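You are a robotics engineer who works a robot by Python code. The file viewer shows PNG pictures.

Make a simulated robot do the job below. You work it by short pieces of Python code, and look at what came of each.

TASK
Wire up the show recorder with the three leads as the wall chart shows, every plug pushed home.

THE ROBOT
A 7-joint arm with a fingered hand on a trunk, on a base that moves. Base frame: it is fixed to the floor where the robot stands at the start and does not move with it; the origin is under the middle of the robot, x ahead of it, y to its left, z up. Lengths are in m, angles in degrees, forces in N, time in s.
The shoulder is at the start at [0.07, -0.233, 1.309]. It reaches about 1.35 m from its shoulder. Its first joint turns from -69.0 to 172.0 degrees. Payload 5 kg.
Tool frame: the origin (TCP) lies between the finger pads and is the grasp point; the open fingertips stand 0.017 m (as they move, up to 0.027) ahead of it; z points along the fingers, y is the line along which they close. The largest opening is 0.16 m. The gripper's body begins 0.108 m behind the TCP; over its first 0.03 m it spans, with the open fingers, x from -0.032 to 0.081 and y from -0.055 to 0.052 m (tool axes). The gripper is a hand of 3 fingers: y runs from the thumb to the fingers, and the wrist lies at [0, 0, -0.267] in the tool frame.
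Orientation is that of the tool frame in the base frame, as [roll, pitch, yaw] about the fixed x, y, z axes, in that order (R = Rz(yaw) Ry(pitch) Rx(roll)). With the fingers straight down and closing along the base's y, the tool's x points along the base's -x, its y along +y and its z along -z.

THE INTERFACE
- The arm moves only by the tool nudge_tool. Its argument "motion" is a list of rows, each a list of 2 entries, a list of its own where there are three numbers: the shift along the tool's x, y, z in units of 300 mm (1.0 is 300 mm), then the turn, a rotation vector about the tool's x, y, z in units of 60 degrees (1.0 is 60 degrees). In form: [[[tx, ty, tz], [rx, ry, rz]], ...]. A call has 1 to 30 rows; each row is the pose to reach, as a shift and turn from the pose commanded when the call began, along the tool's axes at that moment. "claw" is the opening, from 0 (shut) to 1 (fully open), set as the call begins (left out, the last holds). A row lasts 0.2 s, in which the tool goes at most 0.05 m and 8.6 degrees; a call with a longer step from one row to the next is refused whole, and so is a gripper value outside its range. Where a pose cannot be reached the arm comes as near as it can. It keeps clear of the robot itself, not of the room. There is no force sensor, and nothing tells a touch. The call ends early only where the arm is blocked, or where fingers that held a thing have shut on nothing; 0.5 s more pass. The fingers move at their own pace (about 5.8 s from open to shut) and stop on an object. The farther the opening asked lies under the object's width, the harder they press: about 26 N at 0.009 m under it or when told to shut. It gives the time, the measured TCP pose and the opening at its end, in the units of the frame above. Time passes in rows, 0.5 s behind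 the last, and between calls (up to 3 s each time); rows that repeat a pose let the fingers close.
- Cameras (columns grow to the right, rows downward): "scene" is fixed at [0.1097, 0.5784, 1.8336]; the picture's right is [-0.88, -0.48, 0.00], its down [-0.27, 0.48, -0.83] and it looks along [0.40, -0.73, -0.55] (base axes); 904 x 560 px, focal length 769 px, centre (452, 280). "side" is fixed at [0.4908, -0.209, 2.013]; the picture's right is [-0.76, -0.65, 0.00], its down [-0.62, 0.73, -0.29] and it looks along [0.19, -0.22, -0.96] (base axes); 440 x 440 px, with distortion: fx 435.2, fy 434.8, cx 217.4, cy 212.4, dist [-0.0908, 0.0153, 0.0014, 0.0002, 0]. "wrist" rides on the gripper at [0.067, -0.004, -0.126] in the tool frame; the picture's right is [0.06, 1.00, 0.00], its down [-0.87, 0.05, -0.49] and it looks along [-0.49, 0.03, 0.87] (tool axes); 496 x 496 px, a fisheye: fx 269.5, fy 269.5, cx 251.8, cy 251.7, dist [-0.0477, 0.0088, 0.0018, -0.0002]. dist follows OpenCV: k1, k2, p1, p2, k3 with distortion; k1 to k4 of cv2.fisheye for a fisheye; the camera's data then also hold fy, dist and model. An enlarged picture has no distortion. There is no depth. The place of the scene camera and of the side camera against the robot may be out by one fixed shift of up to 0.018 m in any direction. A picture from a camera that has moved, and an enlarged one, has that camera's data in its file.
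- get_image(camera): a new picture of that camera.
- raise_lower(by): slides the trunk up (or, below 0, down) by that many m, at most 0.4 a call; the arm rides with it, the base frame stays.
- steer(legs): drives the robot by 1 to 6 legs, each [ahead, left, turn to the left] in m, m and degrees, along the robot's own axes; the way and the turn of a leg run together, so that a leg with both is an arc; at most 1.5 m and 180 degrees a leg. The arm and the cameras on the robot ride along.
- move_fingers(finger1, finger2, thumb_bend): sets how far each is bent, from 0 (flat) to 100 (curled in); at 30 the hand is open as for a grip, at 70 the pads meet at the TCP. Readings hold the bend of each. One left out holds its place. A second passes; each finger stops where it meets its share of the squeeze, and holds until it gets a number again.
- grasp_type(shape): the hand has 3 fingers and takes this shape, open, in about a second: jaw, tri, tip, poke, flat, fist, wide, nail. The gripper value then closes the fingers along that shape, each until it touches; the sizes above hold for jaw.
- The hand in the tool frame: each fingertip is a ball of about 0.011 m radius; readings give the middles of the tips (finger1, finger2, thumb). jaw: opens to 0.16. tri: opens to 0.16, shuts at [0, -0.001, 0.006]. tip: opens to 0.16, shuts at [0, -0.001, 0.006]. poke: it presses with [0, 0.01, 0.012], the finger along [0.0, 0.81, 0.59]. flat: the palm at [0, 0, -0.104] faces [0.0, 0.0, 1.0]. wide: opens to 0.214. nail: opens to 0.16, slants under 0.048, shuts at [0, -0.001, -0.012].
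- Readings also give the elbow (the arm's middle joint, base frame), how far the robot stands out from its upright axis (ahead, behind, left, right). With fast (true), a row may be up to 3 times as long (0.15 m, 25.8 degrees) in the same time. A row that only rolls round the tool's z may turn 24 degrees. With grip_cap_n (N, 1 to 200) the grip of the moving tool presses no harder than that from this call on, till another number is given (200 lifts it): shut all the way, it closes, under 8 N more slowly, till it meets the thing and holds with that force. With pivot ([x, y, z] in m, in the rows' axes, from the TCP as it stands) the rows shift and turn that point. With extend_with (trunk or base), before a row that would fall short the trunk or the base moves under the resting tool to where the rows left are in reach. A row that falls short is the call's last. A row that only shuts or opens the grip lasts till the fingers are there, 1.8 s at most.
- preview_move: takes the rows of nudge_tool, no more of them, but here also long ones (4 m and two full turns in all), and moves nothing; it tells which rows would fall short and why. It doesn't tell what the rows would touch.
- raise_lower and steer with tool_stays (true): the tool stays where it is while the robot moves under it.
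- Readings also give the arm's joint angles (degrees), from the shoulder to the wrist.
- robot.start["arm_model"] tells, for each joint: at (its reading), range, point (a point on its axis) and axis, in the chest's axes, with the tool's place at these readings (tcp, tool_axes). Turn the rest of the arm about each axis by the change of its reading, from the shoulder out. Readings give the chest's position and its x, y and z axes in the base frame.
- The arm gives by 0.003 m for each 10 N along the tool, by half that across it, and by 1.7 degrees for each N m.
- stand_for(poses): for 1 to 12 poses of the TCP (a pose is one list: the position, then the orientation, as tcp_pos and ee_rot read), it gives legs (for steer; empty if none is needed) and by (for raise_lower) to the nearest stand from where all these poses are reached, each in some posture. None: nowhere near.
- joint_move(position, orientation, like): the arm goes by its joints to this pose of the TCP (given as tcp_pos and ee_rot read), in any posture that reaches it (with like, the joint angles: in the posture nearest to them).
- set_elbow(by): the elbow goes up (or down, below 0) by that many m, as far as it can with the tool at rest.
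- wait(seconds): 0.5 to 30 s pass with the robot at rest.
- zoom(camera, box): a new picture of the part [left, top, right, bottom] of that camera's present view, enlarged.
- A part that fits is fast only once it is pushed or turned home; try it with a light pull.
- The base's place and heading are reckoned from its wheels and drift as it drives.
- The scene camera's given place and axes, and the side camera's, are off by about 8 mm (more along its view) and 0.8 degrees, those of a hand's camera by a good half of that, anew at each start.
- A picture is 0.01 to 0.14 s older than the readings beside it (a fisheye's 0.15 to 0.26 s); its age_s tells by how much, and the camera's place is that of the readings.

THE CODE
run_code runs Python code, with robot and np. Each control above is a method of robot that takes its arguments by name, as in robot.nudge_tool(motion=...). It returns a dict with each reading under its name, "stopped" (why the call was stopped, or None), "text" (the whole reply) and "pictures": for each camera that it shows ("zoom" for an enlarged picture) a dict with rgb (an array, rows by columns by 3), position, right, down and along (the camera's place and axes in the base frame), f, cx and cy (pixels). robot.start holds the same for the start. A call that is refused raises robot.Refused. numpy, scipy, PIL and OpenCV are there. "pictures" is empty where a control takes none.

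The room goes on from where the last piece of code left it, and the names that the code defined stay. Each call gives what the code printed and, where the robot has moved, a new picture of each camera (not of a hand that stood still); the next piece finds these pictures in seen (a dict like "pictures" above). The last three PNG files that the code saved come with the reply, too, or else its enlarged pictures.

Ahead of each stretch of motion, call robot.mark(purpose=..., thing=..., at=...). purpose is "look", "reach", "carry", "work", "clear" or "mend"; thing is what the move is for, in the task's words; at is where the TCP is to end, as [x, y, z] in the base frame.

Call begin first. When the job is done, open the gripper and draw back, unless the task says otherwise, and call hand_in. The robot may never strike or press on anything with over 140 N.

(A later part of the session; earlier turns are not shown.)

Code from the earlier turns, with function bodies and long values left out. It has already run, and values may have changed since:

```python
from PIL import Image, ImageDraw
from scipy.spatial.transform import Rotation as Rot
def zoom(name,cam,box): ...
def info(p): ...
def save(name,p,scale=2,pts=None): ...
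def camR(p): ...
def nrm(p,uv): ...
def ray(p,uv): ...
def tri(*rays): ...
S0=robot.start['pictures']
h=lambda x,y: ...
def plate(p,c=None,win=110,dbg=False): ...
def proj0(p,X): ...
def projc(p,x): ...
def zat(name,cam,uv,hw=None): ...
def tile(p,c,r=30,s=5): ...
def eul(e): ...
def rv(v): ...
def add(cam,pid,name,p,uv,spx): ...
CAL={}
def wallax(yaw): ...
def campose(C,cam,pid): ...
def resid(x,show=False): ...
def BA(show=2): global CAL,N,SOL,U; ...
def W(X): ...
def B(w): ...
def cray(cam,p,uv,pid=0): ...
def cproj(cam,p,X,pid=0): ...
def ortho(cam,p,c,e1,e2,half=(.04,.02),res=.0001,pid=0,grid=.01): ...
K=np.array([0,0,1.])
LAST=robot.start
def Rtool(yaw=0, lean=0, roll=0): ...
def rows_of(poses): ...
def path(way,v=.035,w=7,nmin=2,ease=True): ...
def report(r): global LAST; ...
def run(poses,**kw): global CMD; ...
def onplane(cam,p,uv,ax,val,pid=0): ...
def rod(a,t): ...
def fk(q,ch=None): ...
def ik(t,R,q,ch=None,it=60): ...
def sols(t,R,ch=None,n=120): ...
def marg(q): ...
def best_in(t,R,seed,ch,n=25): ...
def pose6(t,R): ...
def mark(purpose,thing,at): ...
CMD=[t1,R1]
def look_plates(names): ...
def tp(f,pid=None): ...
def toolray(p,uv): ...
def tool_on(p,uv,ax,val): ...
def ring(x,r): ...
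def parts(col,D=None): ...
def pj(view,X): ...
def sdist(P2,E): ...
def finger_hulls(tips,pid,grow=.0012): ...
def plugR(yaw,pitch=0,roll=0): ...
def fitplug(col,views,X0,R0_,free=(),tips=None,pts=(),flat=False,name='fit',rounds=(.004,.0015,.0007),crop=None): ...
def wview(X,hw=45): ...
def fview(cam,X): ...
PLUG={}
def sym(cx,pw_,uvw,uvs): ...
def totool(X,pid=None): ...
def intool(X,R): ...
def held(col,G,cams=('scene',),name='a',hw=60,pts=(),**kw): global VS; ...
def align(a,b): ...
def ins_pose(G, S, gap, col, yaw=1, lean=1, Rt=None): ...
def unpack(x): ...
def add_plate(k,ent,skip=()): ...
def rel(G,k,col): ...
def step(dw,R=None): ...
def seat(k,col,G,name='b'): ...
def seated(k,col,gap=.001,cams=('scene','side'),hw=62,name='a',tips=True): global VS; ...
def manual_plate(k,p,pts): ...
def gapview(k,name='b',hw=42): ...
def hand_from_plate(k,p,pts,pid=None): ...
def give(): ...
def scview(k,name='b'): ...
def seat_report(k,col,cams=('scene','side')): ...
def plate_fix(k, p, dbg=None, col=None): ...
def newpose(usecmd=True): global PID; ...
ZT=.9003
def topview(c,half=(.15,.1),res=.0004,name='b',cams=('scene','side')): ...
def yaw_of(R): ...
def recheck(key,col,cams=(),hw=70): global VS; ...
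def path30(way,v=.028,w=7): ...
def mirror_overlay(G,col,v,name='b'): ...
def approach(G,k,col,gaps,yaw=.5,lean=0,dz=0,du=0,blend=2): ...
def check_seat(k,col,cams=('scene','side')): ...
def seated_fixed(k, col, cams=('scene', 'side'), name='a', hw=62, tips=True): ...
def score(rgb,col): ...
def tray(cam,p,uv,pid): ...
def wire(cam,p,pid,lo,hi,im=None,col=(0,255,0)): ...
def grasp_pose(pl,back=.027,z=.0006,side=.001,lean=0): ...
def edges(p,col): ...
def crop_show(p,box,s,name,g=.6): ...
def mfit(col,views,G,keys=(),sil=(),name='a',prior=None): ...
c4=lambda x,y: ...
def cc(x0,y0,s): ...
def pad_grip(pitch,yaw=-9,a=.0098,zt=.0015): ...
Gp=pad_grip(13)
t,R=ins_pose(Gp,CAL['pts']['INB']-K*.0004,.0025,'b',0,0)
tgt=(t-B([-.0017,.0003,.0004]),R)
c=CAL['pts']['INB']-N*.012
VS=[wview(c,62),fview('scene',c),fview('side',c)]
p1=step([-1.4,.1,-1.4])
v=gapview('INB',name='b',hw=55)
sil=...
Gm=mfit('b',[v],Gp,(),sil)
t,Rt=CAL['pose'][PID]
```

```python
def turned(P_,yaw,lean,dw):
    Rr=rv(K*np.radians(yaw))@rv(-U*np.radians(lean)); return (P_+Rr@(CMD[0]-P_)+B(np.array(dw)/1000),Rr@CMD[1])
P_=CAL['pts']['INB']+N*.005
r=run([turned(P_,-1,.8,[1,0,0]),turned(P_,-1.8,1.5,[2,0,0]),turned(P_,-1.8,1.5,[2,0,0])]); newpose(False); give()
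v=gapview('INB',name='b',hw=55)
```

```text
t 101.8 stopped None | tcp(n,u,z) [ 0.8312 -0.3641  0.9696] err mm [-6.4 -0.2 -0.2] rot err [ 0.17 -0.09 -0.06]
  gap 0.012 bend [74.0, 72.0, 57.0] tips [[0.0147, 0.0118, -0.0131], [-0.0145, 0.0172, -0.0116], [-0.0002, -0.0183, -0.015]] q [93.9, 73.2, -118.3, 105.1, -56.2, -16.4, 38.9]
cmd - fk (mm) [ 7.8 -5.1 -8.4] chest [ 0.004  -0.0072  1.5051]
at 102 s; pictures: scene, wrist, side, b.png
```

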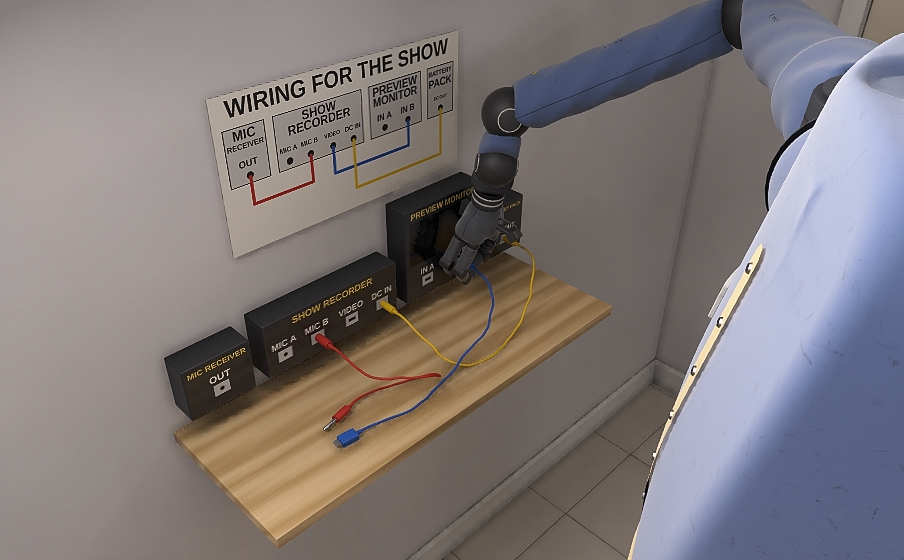

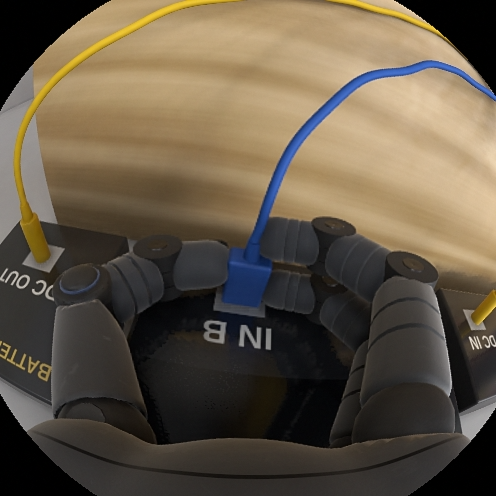

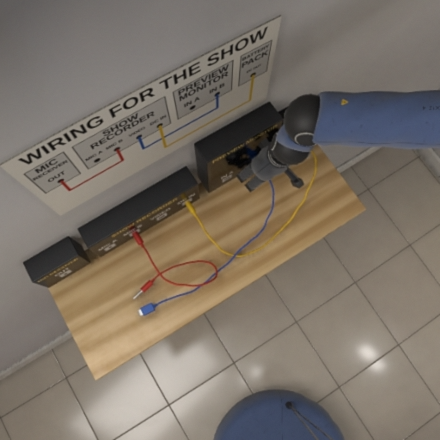

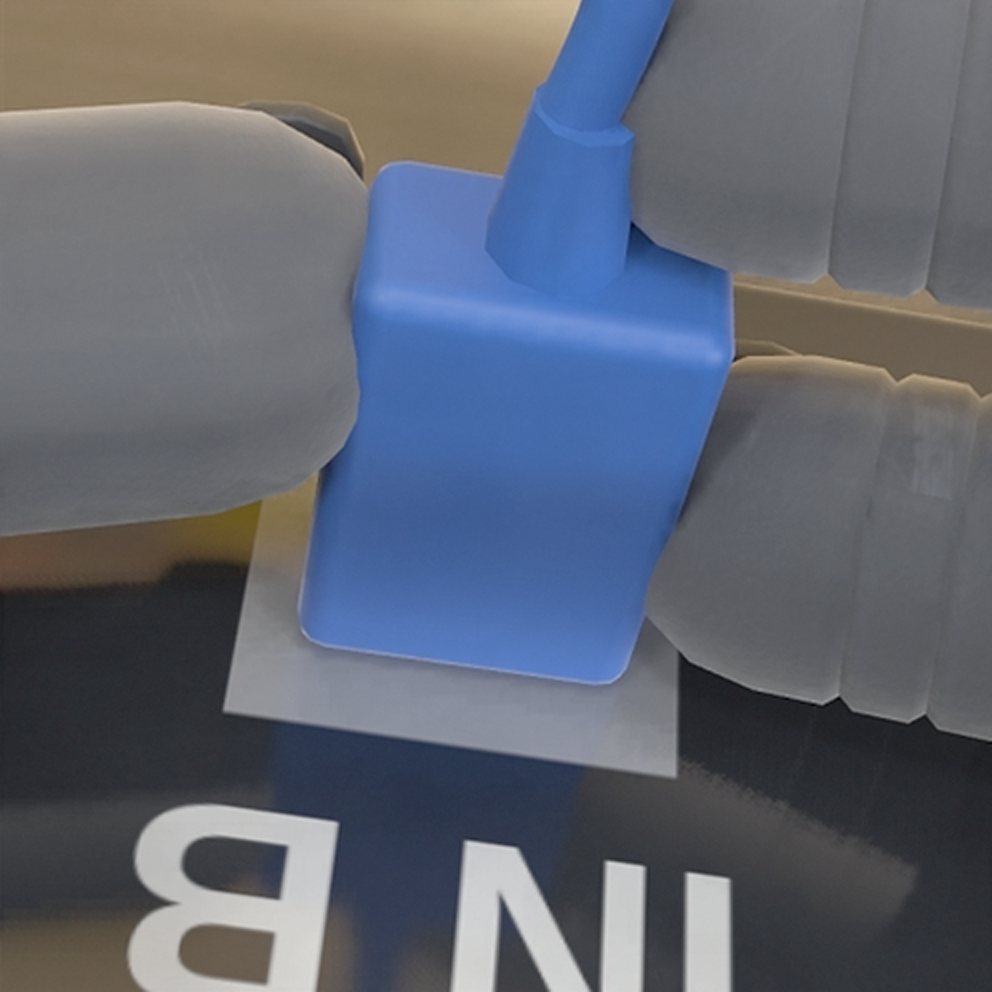

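```python
mark('work','light pull on the blue plug in IN B',step([-9,0,0])[0])
r=run([step([d,0,0]) for d in (-4,-7.5,-9)]); newpose(False); give()
v=gapview('INB',name='b',hw=55)
X0=B(onplane('scene',S0['scene'],(339,441),K,ZT+.006)); print(W(X0))
PLUG['bL']=fitplug('b',[fview('scene',X0-U*.016),fview('side',X0-U*.016)],X0,plugR(83),flat=True,name='a',rounds=(.006,.004,.0015,.0007))
topview(B([.72,-.02,ZT+.004]),half=(.22,.13),res=.0005,name='c')
```

```text
t 103.3 stopped None | tcp(n,u,z) [ 0.831  -0.3649  0.9705] err mm [ 2.3 -1.   0.7] rot err [ 0.02 -0.08  0.13]
  gap 0.0117 bend [74.0, 72.0, 57.0] tips [[0.0147, 0.0118, -0.0131], [-0.0145, 0.0172, -0.0116], [-0.0002, -0.0175, -0.014]] q [93.9, 73.7, -118.0, 105.9, -56.5, -16.7, 39.2]
cmd - fk (mm) [  3.7  -5.6 -10.8] chest [ 0.0089 -0.0074  1.5041]
[0.6929 0.0765 0.9063]
a front [0.6898 0.0777 0.9063] yaw 84.2 pitch-up 0.0 roll 0.0 {} n [502, 291] rms [0.17, 0.22]
at 103 s; pictures: scene, wrist, side, b.png, a.png, c.png
```

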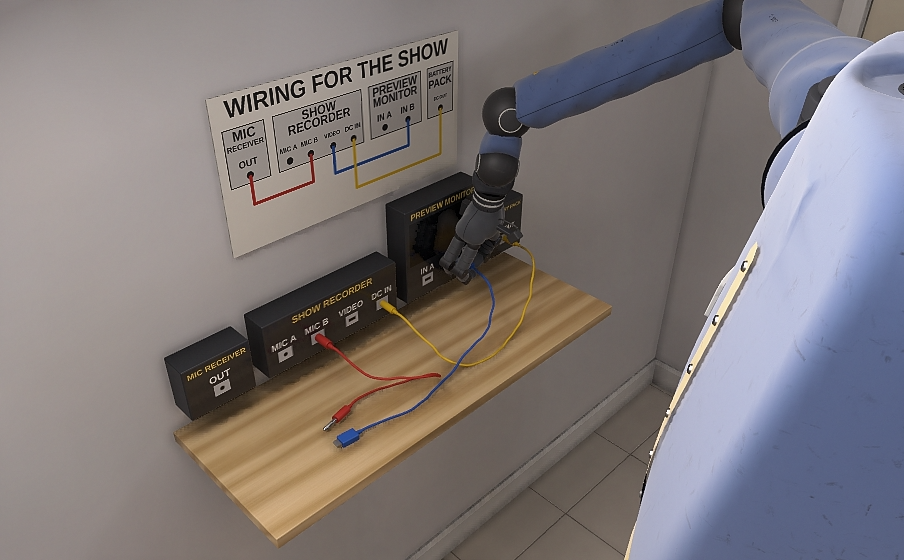

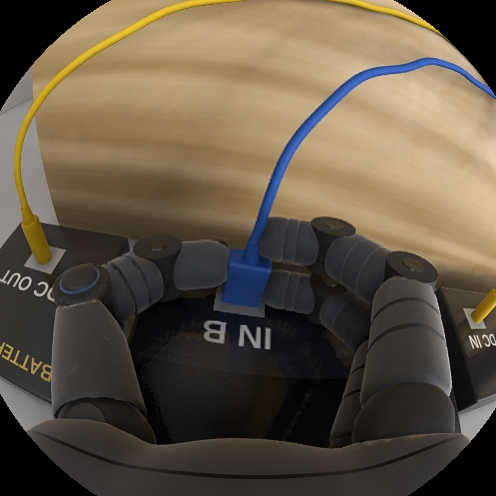

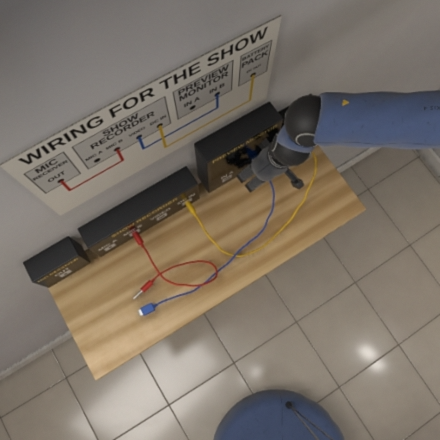

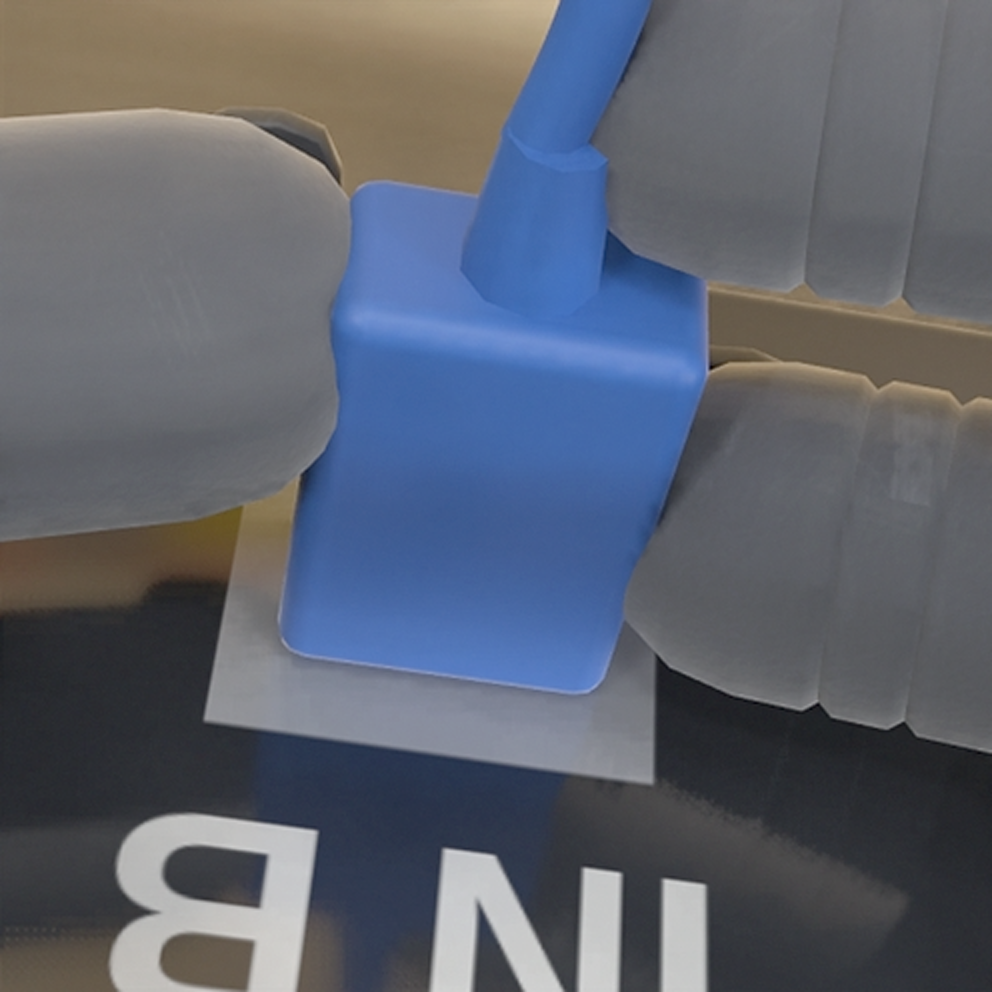

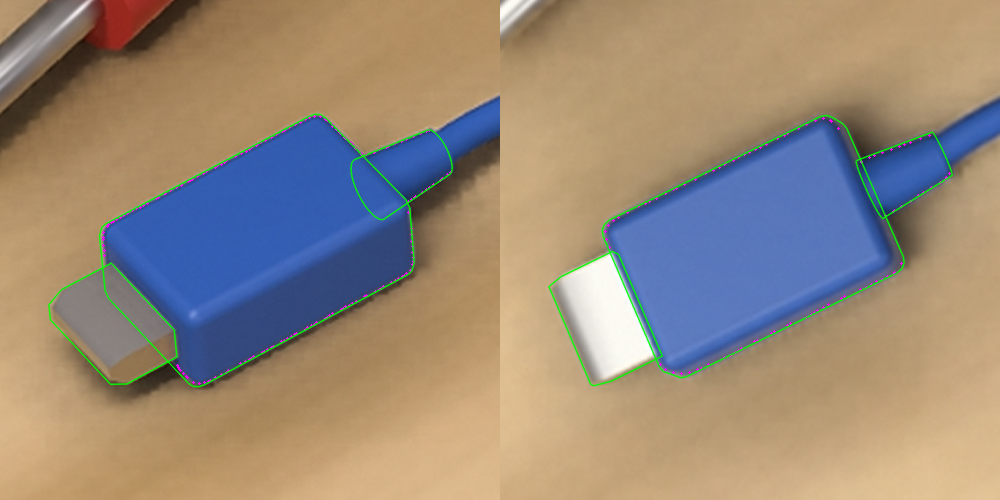

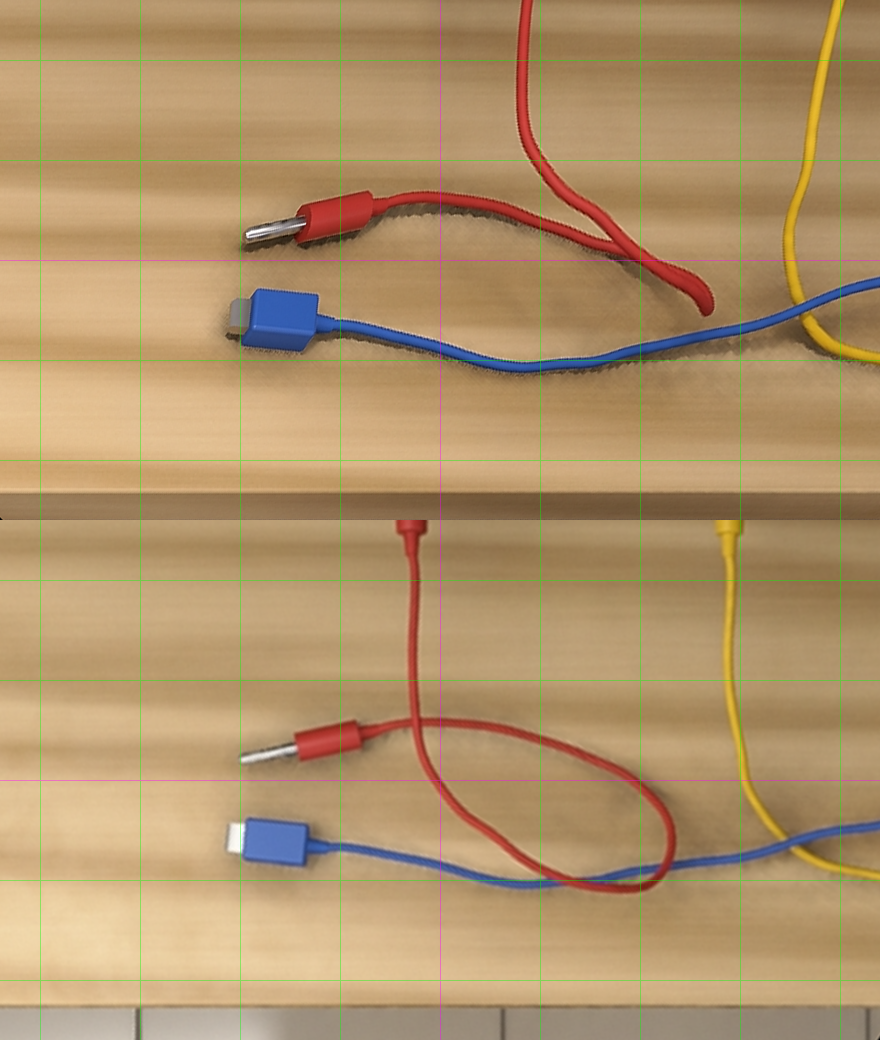

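```python
mark('clear','blue plug in IN B',step([-20,0,45])[0])
r=run([step([2,0,0])]*4+[step([1,0,2])],claw=.175)
assert LAST['fingertips'][0][1]>.021
Gy=(np.array([-.0285,-.0038,-.008]),np.diag([-1,1,-1.])@eul([0,-1.5,-5.5]))
tg=ins_pose(Gy,CAL['pts']['DCIN']-K*.0005,.0002,'y',yaw=-.2,lean=-1.5); print(W(tg[0]))
mark('reach','yellow plug in DC IN',tg[0])
w=W(CMD[0])
way=[(B(w+[-.012,0,.035]),CMD[1]),(B([.792,-.29,1.03]),Rtool(6,10)),(B([.80,-.19,1.025]),Rtool(5.5,3)),(tg[0]+K*.025-N*.006,tg[1]),tg]
ps=path30(way,v=.025); pv=robot.preview_move(motion=rows_of(ps))['text']; print(len(ps),pv); assert 'every row' in pv
r=run(ps,claw=.14); newpose(); give()
v=gapview('DCIN',name='b',hw=55); plate_fix('DCIN',v[1]); rel(Gy,'DCIN','y')
T=seated_fixed('DCIN','y',cams=('scene',))
T=seated_fixed('INB','b',name='c',hw=0,tips=False)+seated_fixed('DCOUT','y',name='c',hw=0,tips=False,cams=('scene',)); Image.fromarray(np.hstack(T)).save('c.png')
```

```text
t 105.3 stopped None | tcp(n,u,z) [ 0.8293 -0.3626  0.9713] err mm [-0.3  1.3 -0.5] rot err [0.02 0.02 0.13]
  gap 0.028 bend [68.0, 68.0, 53.0] tips [[0.0148, 0.0247, -0.0118], [-0.0156, 0.0251, -0.0116], [0.0006, -0.0276, -0.0134]] q [96.5, 73.4, -120.8, 106.1, -56.2, -16.2, 39.7]
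[ 0.8232 -0.1553  0.9763]
14 every row is in reach
fingertips at the last pose, as now bent (base frame): [[0.729, -0.367, 0.988], [0.759, -0.374, 0.988], [0.733, -0.421, 0.989]]
t 108.7 stopped None | tcp(n,u,z) [ 0.8236 -0.1534  0.9767] err mm [0.4 1.9 0.4] rot err [-0.24  0.09 -0.06]
  gap 0.0234 bend [70.0, 70.0, 55.0] tips [[0.0157, 0.0211, -0.0129], [-0.0158, 0.0217, -0.0127], [-0.0001, -0.0236, -0.0121]] q [93.2, 51.6, -115.6, 99.3, -66.9, -2.0, 59.0]
cmd - fk (mm) [ 4.3 -5.5 -8.9] chest [ 0.0092 -0.004   1.5071]
plate fix mm [-0.1  1.2  1. ] edges [40 19 40 40] med res px 0.06 | hand - cmd [0.  1.6 1.1]
tip - socket (n,u,z) mm [8.8 1.6 0.7] front [-0.2  1.6  0.5]
   DCIN wrist gap mm 0.2 contrast 140
   DCIN scene gap mm 0.2 contrast 41
   INB scene gap mm -0.2 contrast 82
   INB side gap mm -0.3 contrast 78
   DCOUT scene gap mm -0.2 contrast 53
at 109 s; pictures: scene, wrist, side, b.png, a.png, c.png
```

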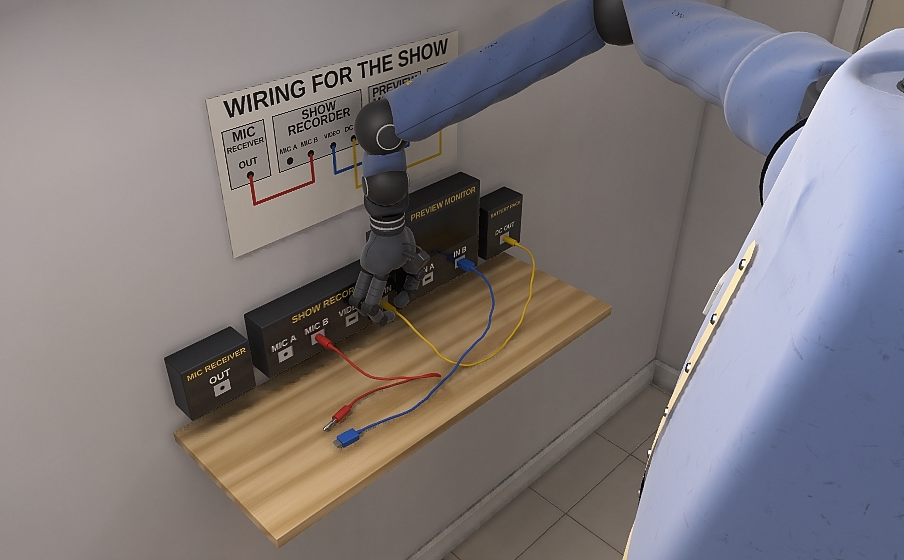

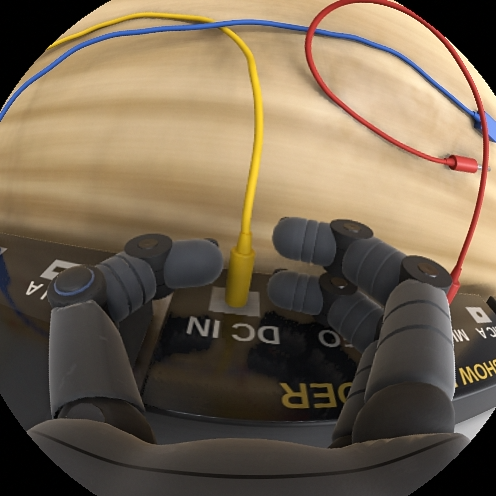

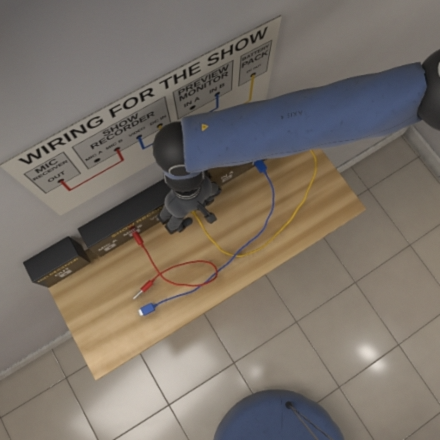

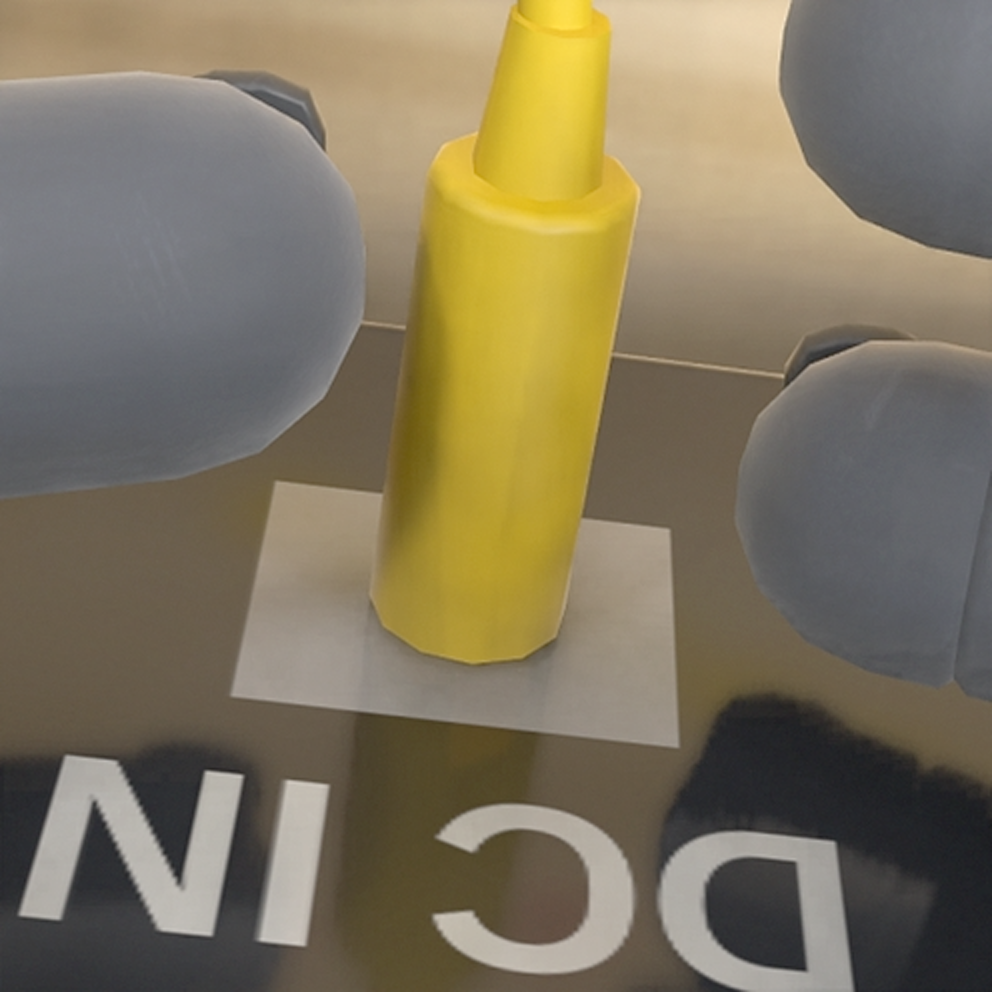

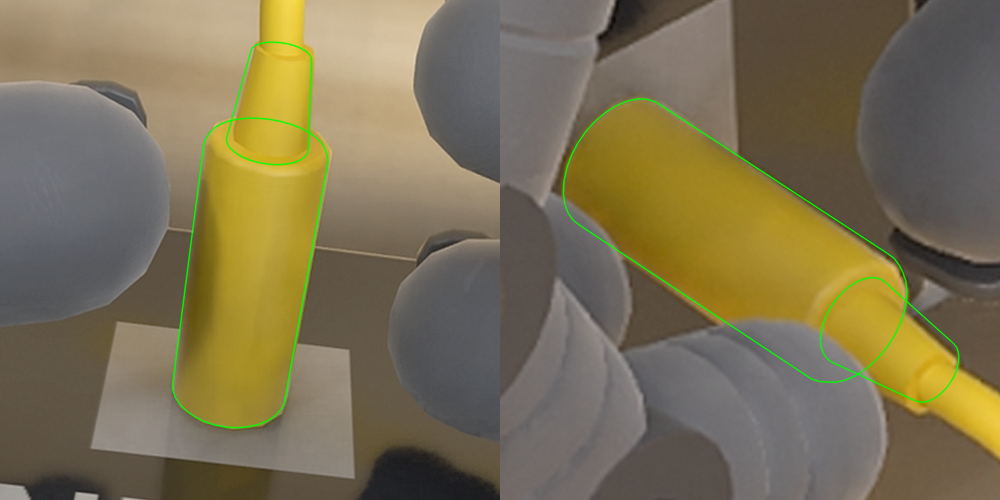

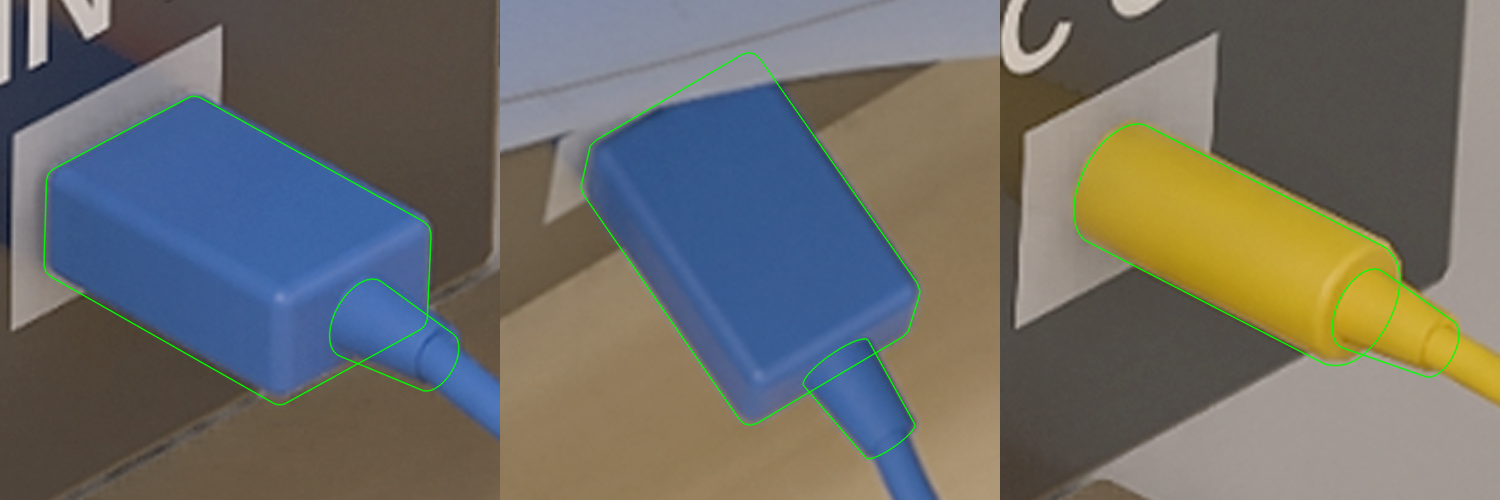

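```python
p1=step([0,-1.6,-.7])
mark('work','press the yellow plug home in DC IN',p1[0]+N*.001)
r=run([p1]*5,claw=0,grip_cap_n=25); newpose(); give()
r=run([step([d,0,0]) for d in (2.5,5,6.5,7,7)]); newpose(False); give()
T=check_seat('DCIN','y',('scene',))
```

```text
t 110.2 stopped None | tcp(n,u,z) [ 0.825  -0.1565  0.9749] err mm [ 1.8  0.4 -0.7] rot err [-0.24  0.19  0.04]
  gap 0.0053 bend [74.0, 74.0, 60.0] tips [[0.0151, 0.0104, -0.0128], [-0.0153, 0.0125, -0.0128], [0.0008, -0.0141, -0.0137]] q [93.1, 51.7, -115.7, 99.2, -66.8, -2.0, 58.8]
cmd - fk (mm) [ 4.4 -5.  -7.7] chest [ 0.009  -0.0046  1.5071]
t 111.3 stopped None | tcp(n,u,z) [ 0.8256 -0.1567  0.9748] err mm [-4.6  0.1 -0.8] rot err [-0.24  0.19 -0.16]
  gap 0.0037 bend [74.0, 74.0, 86.0] tips [[0.0151, 0.0107, -0.0125], [-0.0152, 0.012, -0.0119], [0.0008, -0.0141, -0.0137]] q [92.9, 51.5, -115.6, 98.5, -66.8, -1.7, 58.3]
cmd - fk (mm) [ 8.1 -4.6 -6.2] chest [ 0.0045 -0.0042  1.5082]
plate fix mm [-1.6 -0.1  1.5] edges [ 5 11 40 27] med res px 0.07 | hand - cmd [-6.2  0.   0.8]
   DCIN wrist gap mm 0.5 contrast 65
   DCIN scene gap mm 5.0 contrast 4
at 111 s; pictures: scene, wrist, side, b.png, a.png
```

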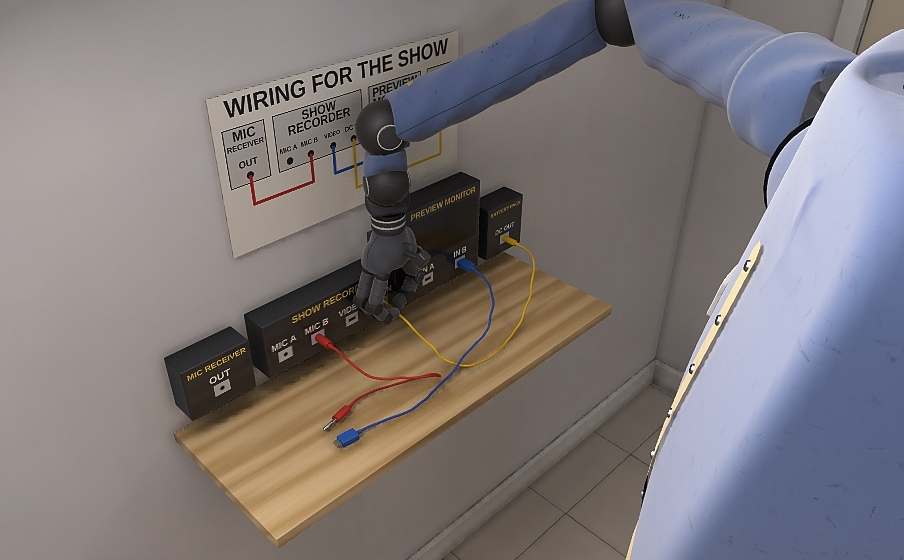

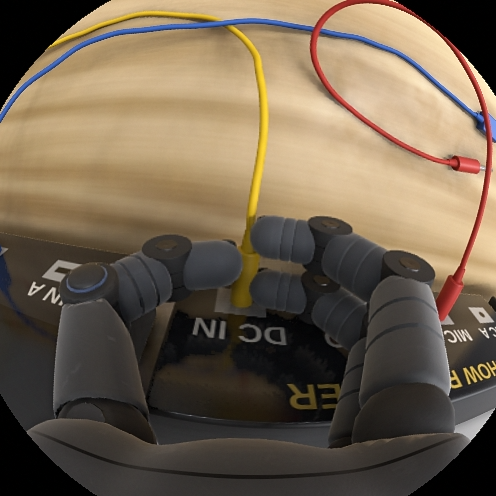

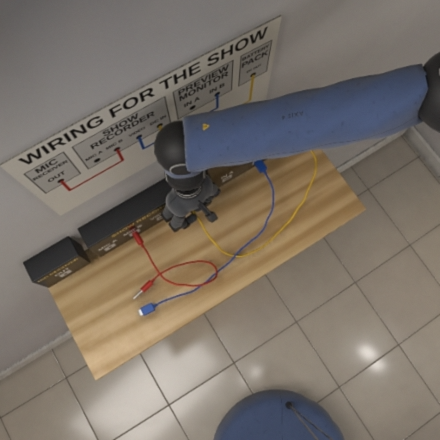

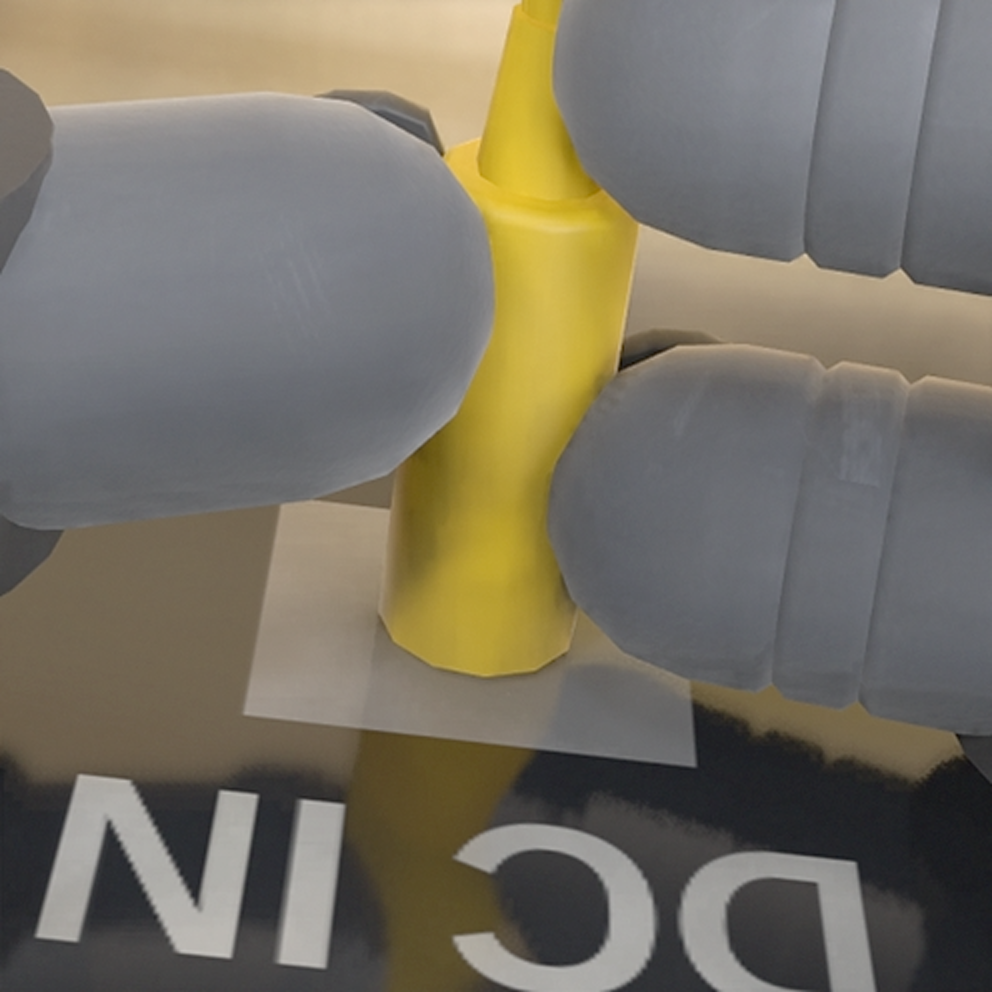

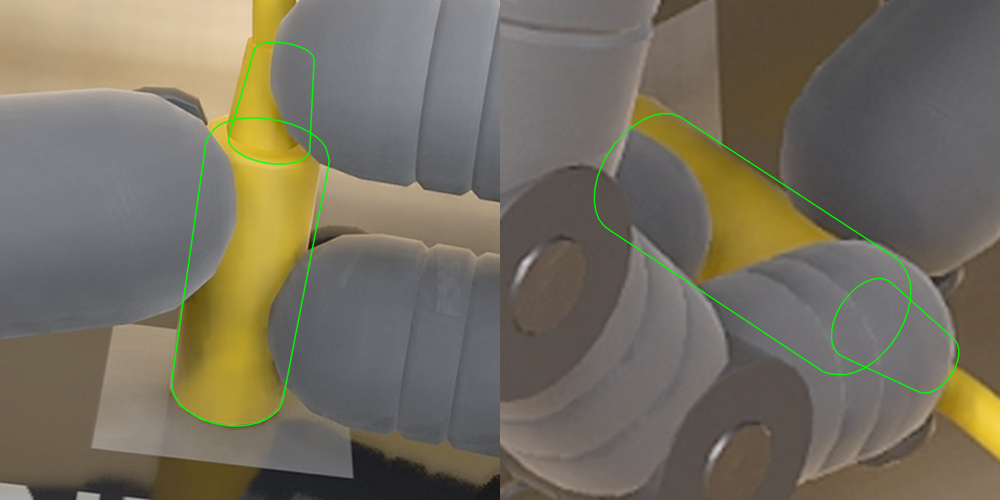

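```python
P_=CAL['pts']['DCIN']+N*.005
r=run([turned(P_,-.6,-1.2,[0,0,0]),turned(P_,-1.3,-2.4,[.5,0,.2]),turned(P_,-1.3,-3.2,[1,0,.4]),turned(P_,-1.3,-3.2,[1,0,.4])]); newpose(False); give()
T=check_seat('DCIN','y',()); p=scview('DCIN','c')
```

```text
t 112.5 stopped stopped in row 4: the arm was blocked; the commanded pose is now the measured one | tcp(n,u,z) [ 0.8235 -0.1558  0.9771] err mm [-7.2  0.4 -0.4] rot err [ 0.07 -0.5  -0.25]
  gap 0.0038 bend [74.0, 74.0, 86.0] tips [[0.0151, 0.0107, -0.0125], [-0.0154, 0.0128, -0.0116], [0.0008, -0.0141, -0.0137]] q [92.5, 50.5, -115.2, 96.3, -68.2, 1.3, 58.4]
time: 112.5
tcp_pos: [0.7388, -0.3957, 0.9771]
ee_rot: [179.9, -2.7, 166.8]
finger_gap: 0.0038
shape: nail
bend: [74.0, 74.0, 86.0]
fingertips: [[0.0151, 0.0107, -0.0125], [-0.0154, 0.0128, -0.0116], [0.0008, -0.0141, -0.0137]]
joint angles: [92.5, 50.5, -115.2, 96.3, -68.2, 1.3, 58.4]
elbow: [0.4574, -0.6458, 1.5071]
joints allow a turn about the tool's z of: [120.0, -240.0]
trunk travel left (down, up): [-0.898, 0.042]
robot x, y, heading: [-0.0026, -0.0012, 0.1]
stands out: [0.823, 0.28, 0.28, 0.749]
chest position: [0.0005, -0.0064, 1.5079]
chest axes: [[1.0, 0.0, -0.0007], [0.0, 1.0, 0.0042], [0.0007, -0.0042, 1.0]]
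stopped in row 4: the arm was blocked; the commanded pose is now the measured one
cmd - fk (mm) [ 8.6 -5.1 -3.1] chest [ 0.0024 -0.006   1.5079]
plate fix mm [ 0.8 -0.8 -0.4] edges [ 5 10 40 27] med res px 0.11 | hand - cmd [-6.4 -0.4 -0.8]
   DCIN wrist gap mm 0.3 contrast 139
at 113 s; pictures: scene, wrist, side, b.png, a.png, c.png
```

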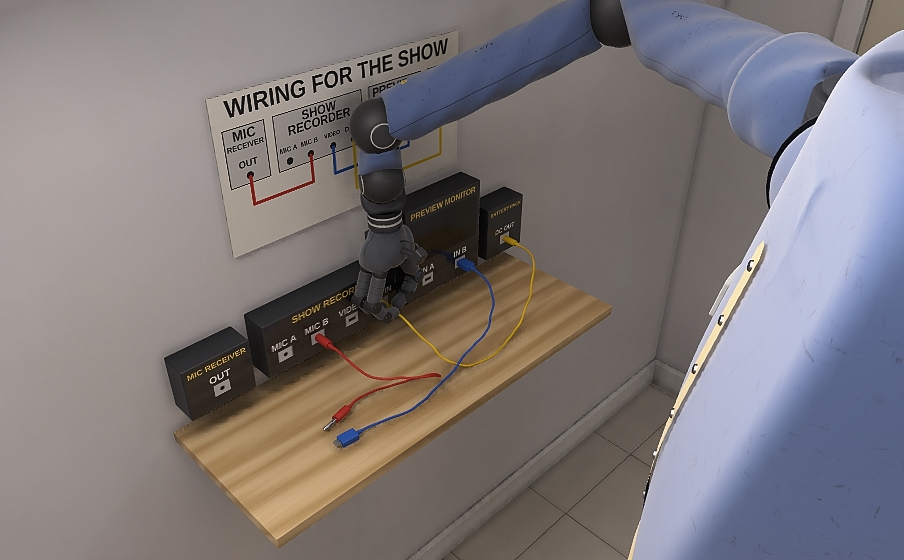

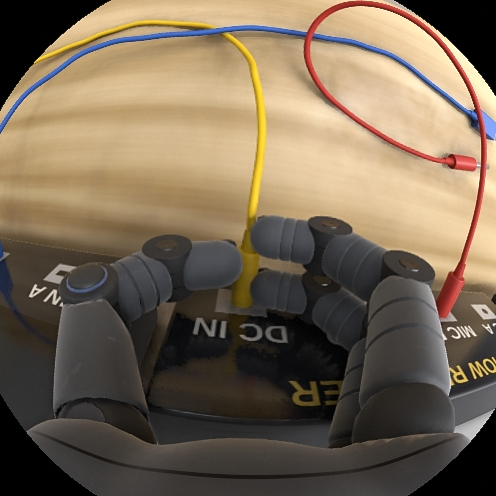

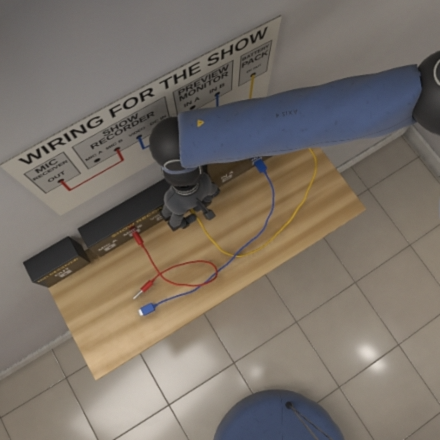

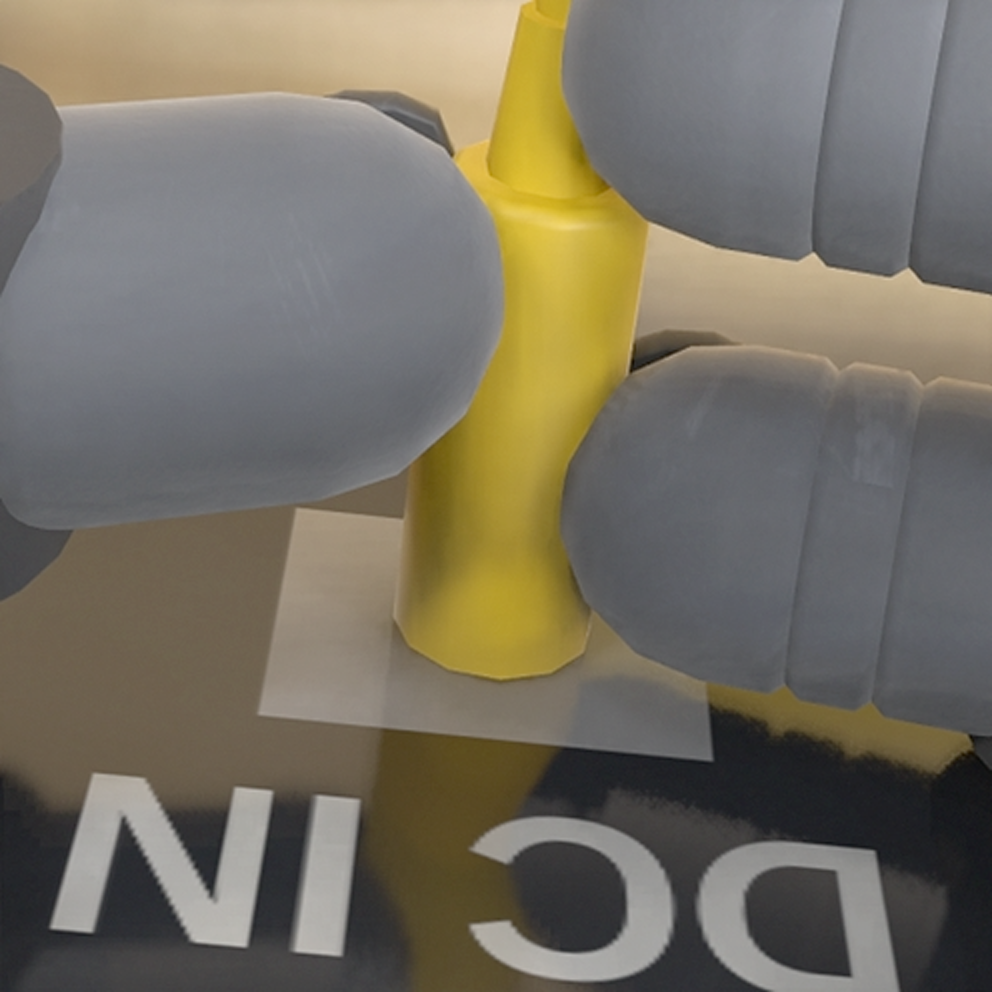

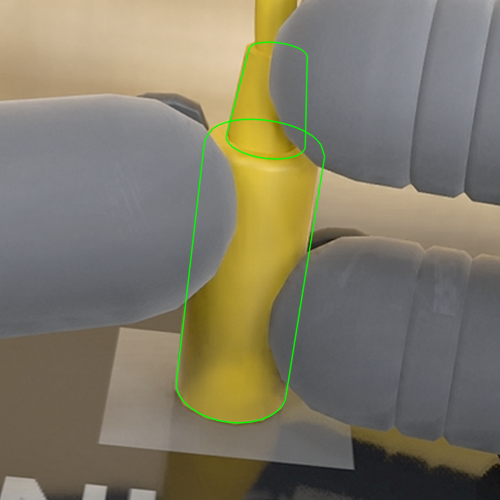

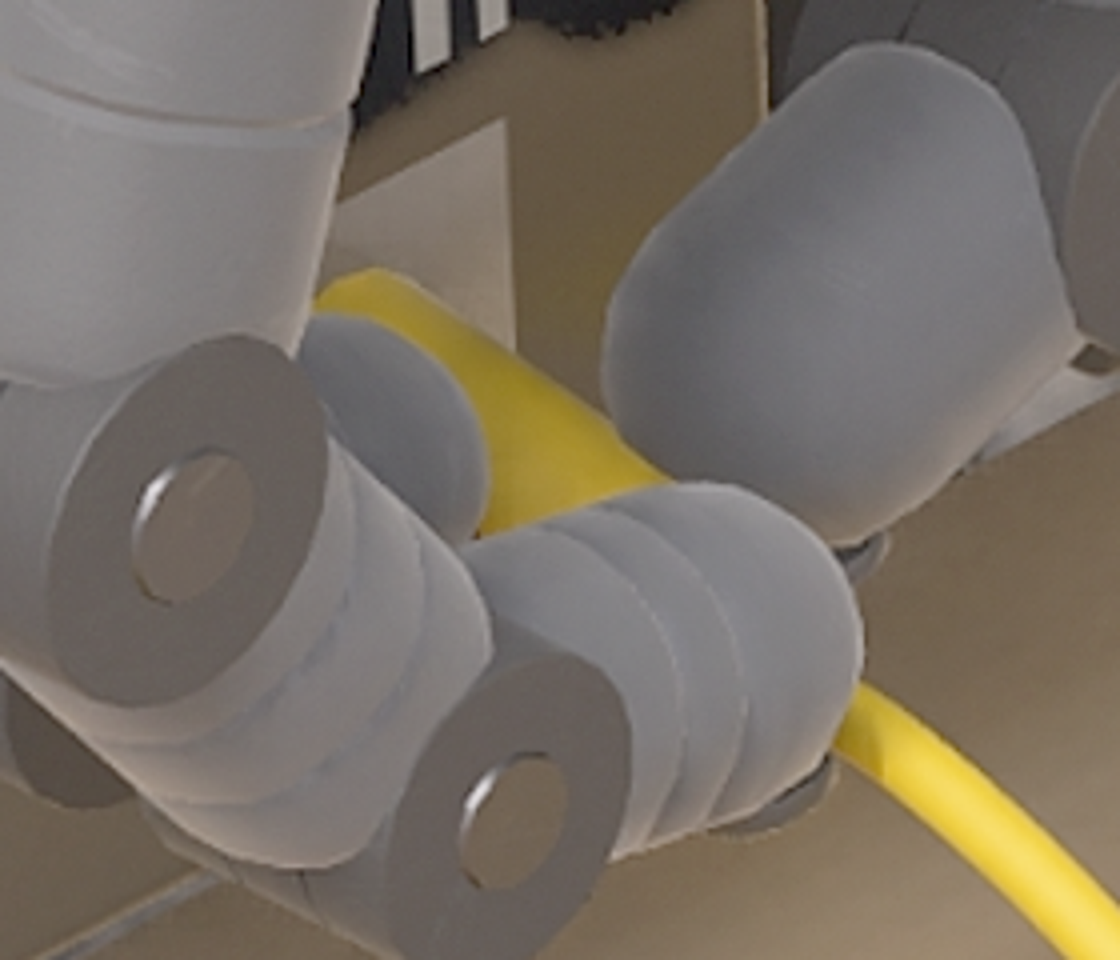

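```python
CMD=[CAL['pose'][PID][0].copy(),eul(LAST['ee_rot'])]
ch=[np.array(LAST['chest position']),np.array(LAST['chest axes']).T]
p,R,pts,ax=fk(LAST['joint angles'],ch); off=CMD[0]-p
for i in range(3,7): print(i,W(pts[i]+off),W(ax[i]))
print('ball',*[W(x) if i==0 else x for i,x in enumerate(tri(cray('scene',S0['scene'],(377,124)),cray('side',S0['side'],(174,144))))])
for pt in ([-.032,-.057,-.104],[-.035,-.057,-.167]): print(W(tp(pt)))
print('monitor corner',onplane('scene',S0['scene'],(404,213),N,CAL['n']))
p=zoom('tmp','side',[135,105,255,225]); save('a',p,2)
p=zoom('tmp','scene',[300,85,470,290]); save('b',p,1)
```

```text
3 [ 0.6286 -0.4831  1.5058] [0.1929 0.3461 0.9182]
4 [ 0.8386 -0.1532  1.3373] [ 0.8887 -0.4583 -0.0141]
5 [ 0.8362 -0.1548  1.2431] [ 0.4579  0.8886 -0.0266]
6 [ 0.8337 -0.1552  1.1882] [-0.0448 -0.0068 -0.999 ]
ball [ 0.8356 -0.1508  1.3448] [0.0002, 0.0002]
[ 0.8656 -0.2111  1.0787]
[ 0.8718 -0.2108  1.1415]
monitor corner [ 0.8521 -0.2167  1.1523]
at 113 s; pictures: a.png, b.png
```

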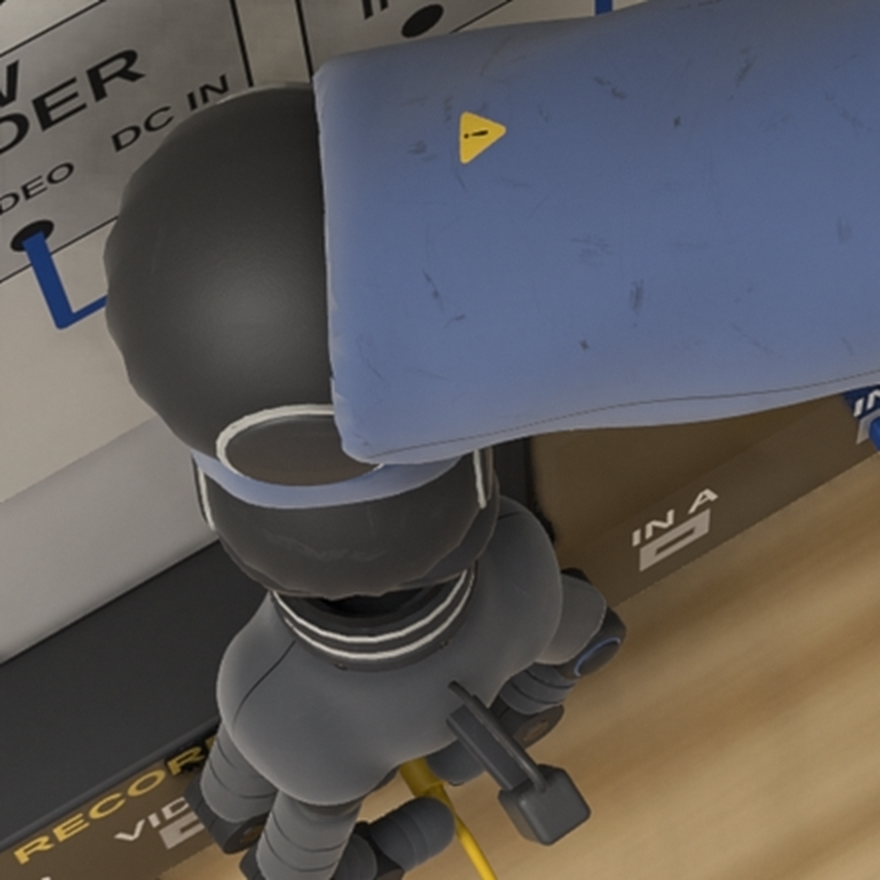

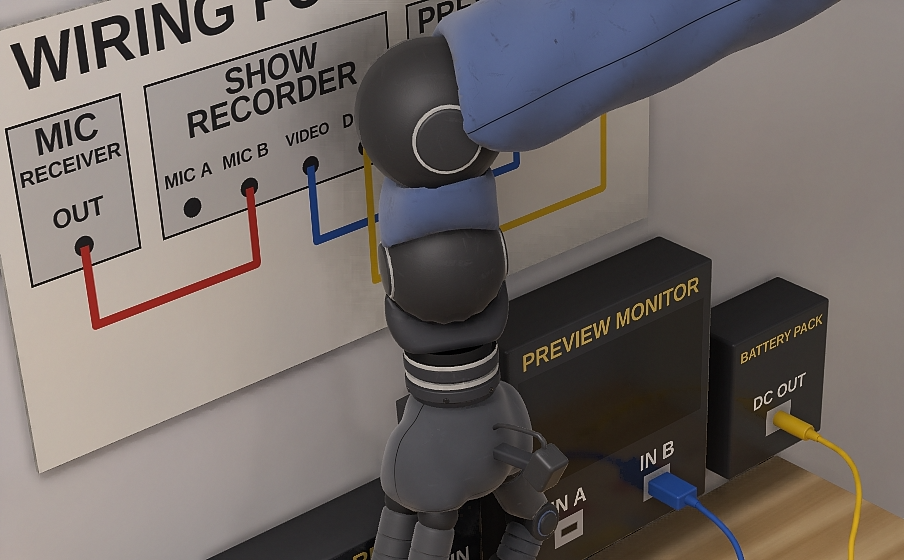

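```python
r=run([step([d,0,0]) for d in (4,7.5,10)]); newpose(False); give()
T=check_seat('DCIN','y',()); p=scview('DCIN','c')
```

```text
t 113.7 stopped stopped in row 3: the arm was blocked; the commanded pose is now the measured one | tcp(n,u,z) [ 0.8222 -0.1579  0.9775] err mm [-12.   -1.2   0.8] rot err [ 0.23  0.3  -0.6 ]
  gap 0.004 bend [74.0, 74.0, 86.0] tips [[0.0151, 0.0107, -0.0125], [-0.0154, 0.0128, -0.0116], [0.0008, -0.0141, -0.0137]] q [92.2, 49.8, -115.3, 95.0, -68.4, 1.8, 57.3]
time: 113.7
tcp_pos: [0.737, -0.3973, 0.9775]
ee_rot: [-179.9, -3.0, 167.4]
finger_gap: 0.004
shape: nail
bend: [74.0, 74.0, 86.0]
fingertips: [[0.0151, 0.0107, -0.0125], [-0.0154, 0.0128, -0.0116], [0.0008, -0.0141, -0.0137]]
joint angles: [92.2, 49.8, -115.3, 95.0, -68.4, 1.8, 57.3]
elbow: [0.4612, -0.6396, 1.5073]
joints allow a turn about the tool's z of: [120.0, -230.0]
trunk travel left (down, up): [-0.898, 0.042]
robot x, y, heading: [-0.0029, -0.0012, 0.1]
stands out: [0.823, 0.281, 0.28, 0.744]
chest position: [-0.006, -0.0065, 1.5077]
chest axes: [[1.0, -0.0006, 0.0042], [0.0006, 1.0, 0.0043], [-0.0042, -0.0043, 1.0]]
stopped in row 3: the arm was blocked; the commanded pose is now the measured one
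cmd - fk (mm) [ 7.6 -5.6 -0.1] chest [-0.0038 -0.008   1.5077]
plate fix mm [ 1.   0.4 -0.5] edges [ 7 10 40 27] med res px 0.14 | hand - cmd [-11.   -0.8   0.4]
   DCIN wrist gap mm 0.4 contrast 77
at 114 s; pictures: scene, wrist, side, b.png, a.png, c.png
```

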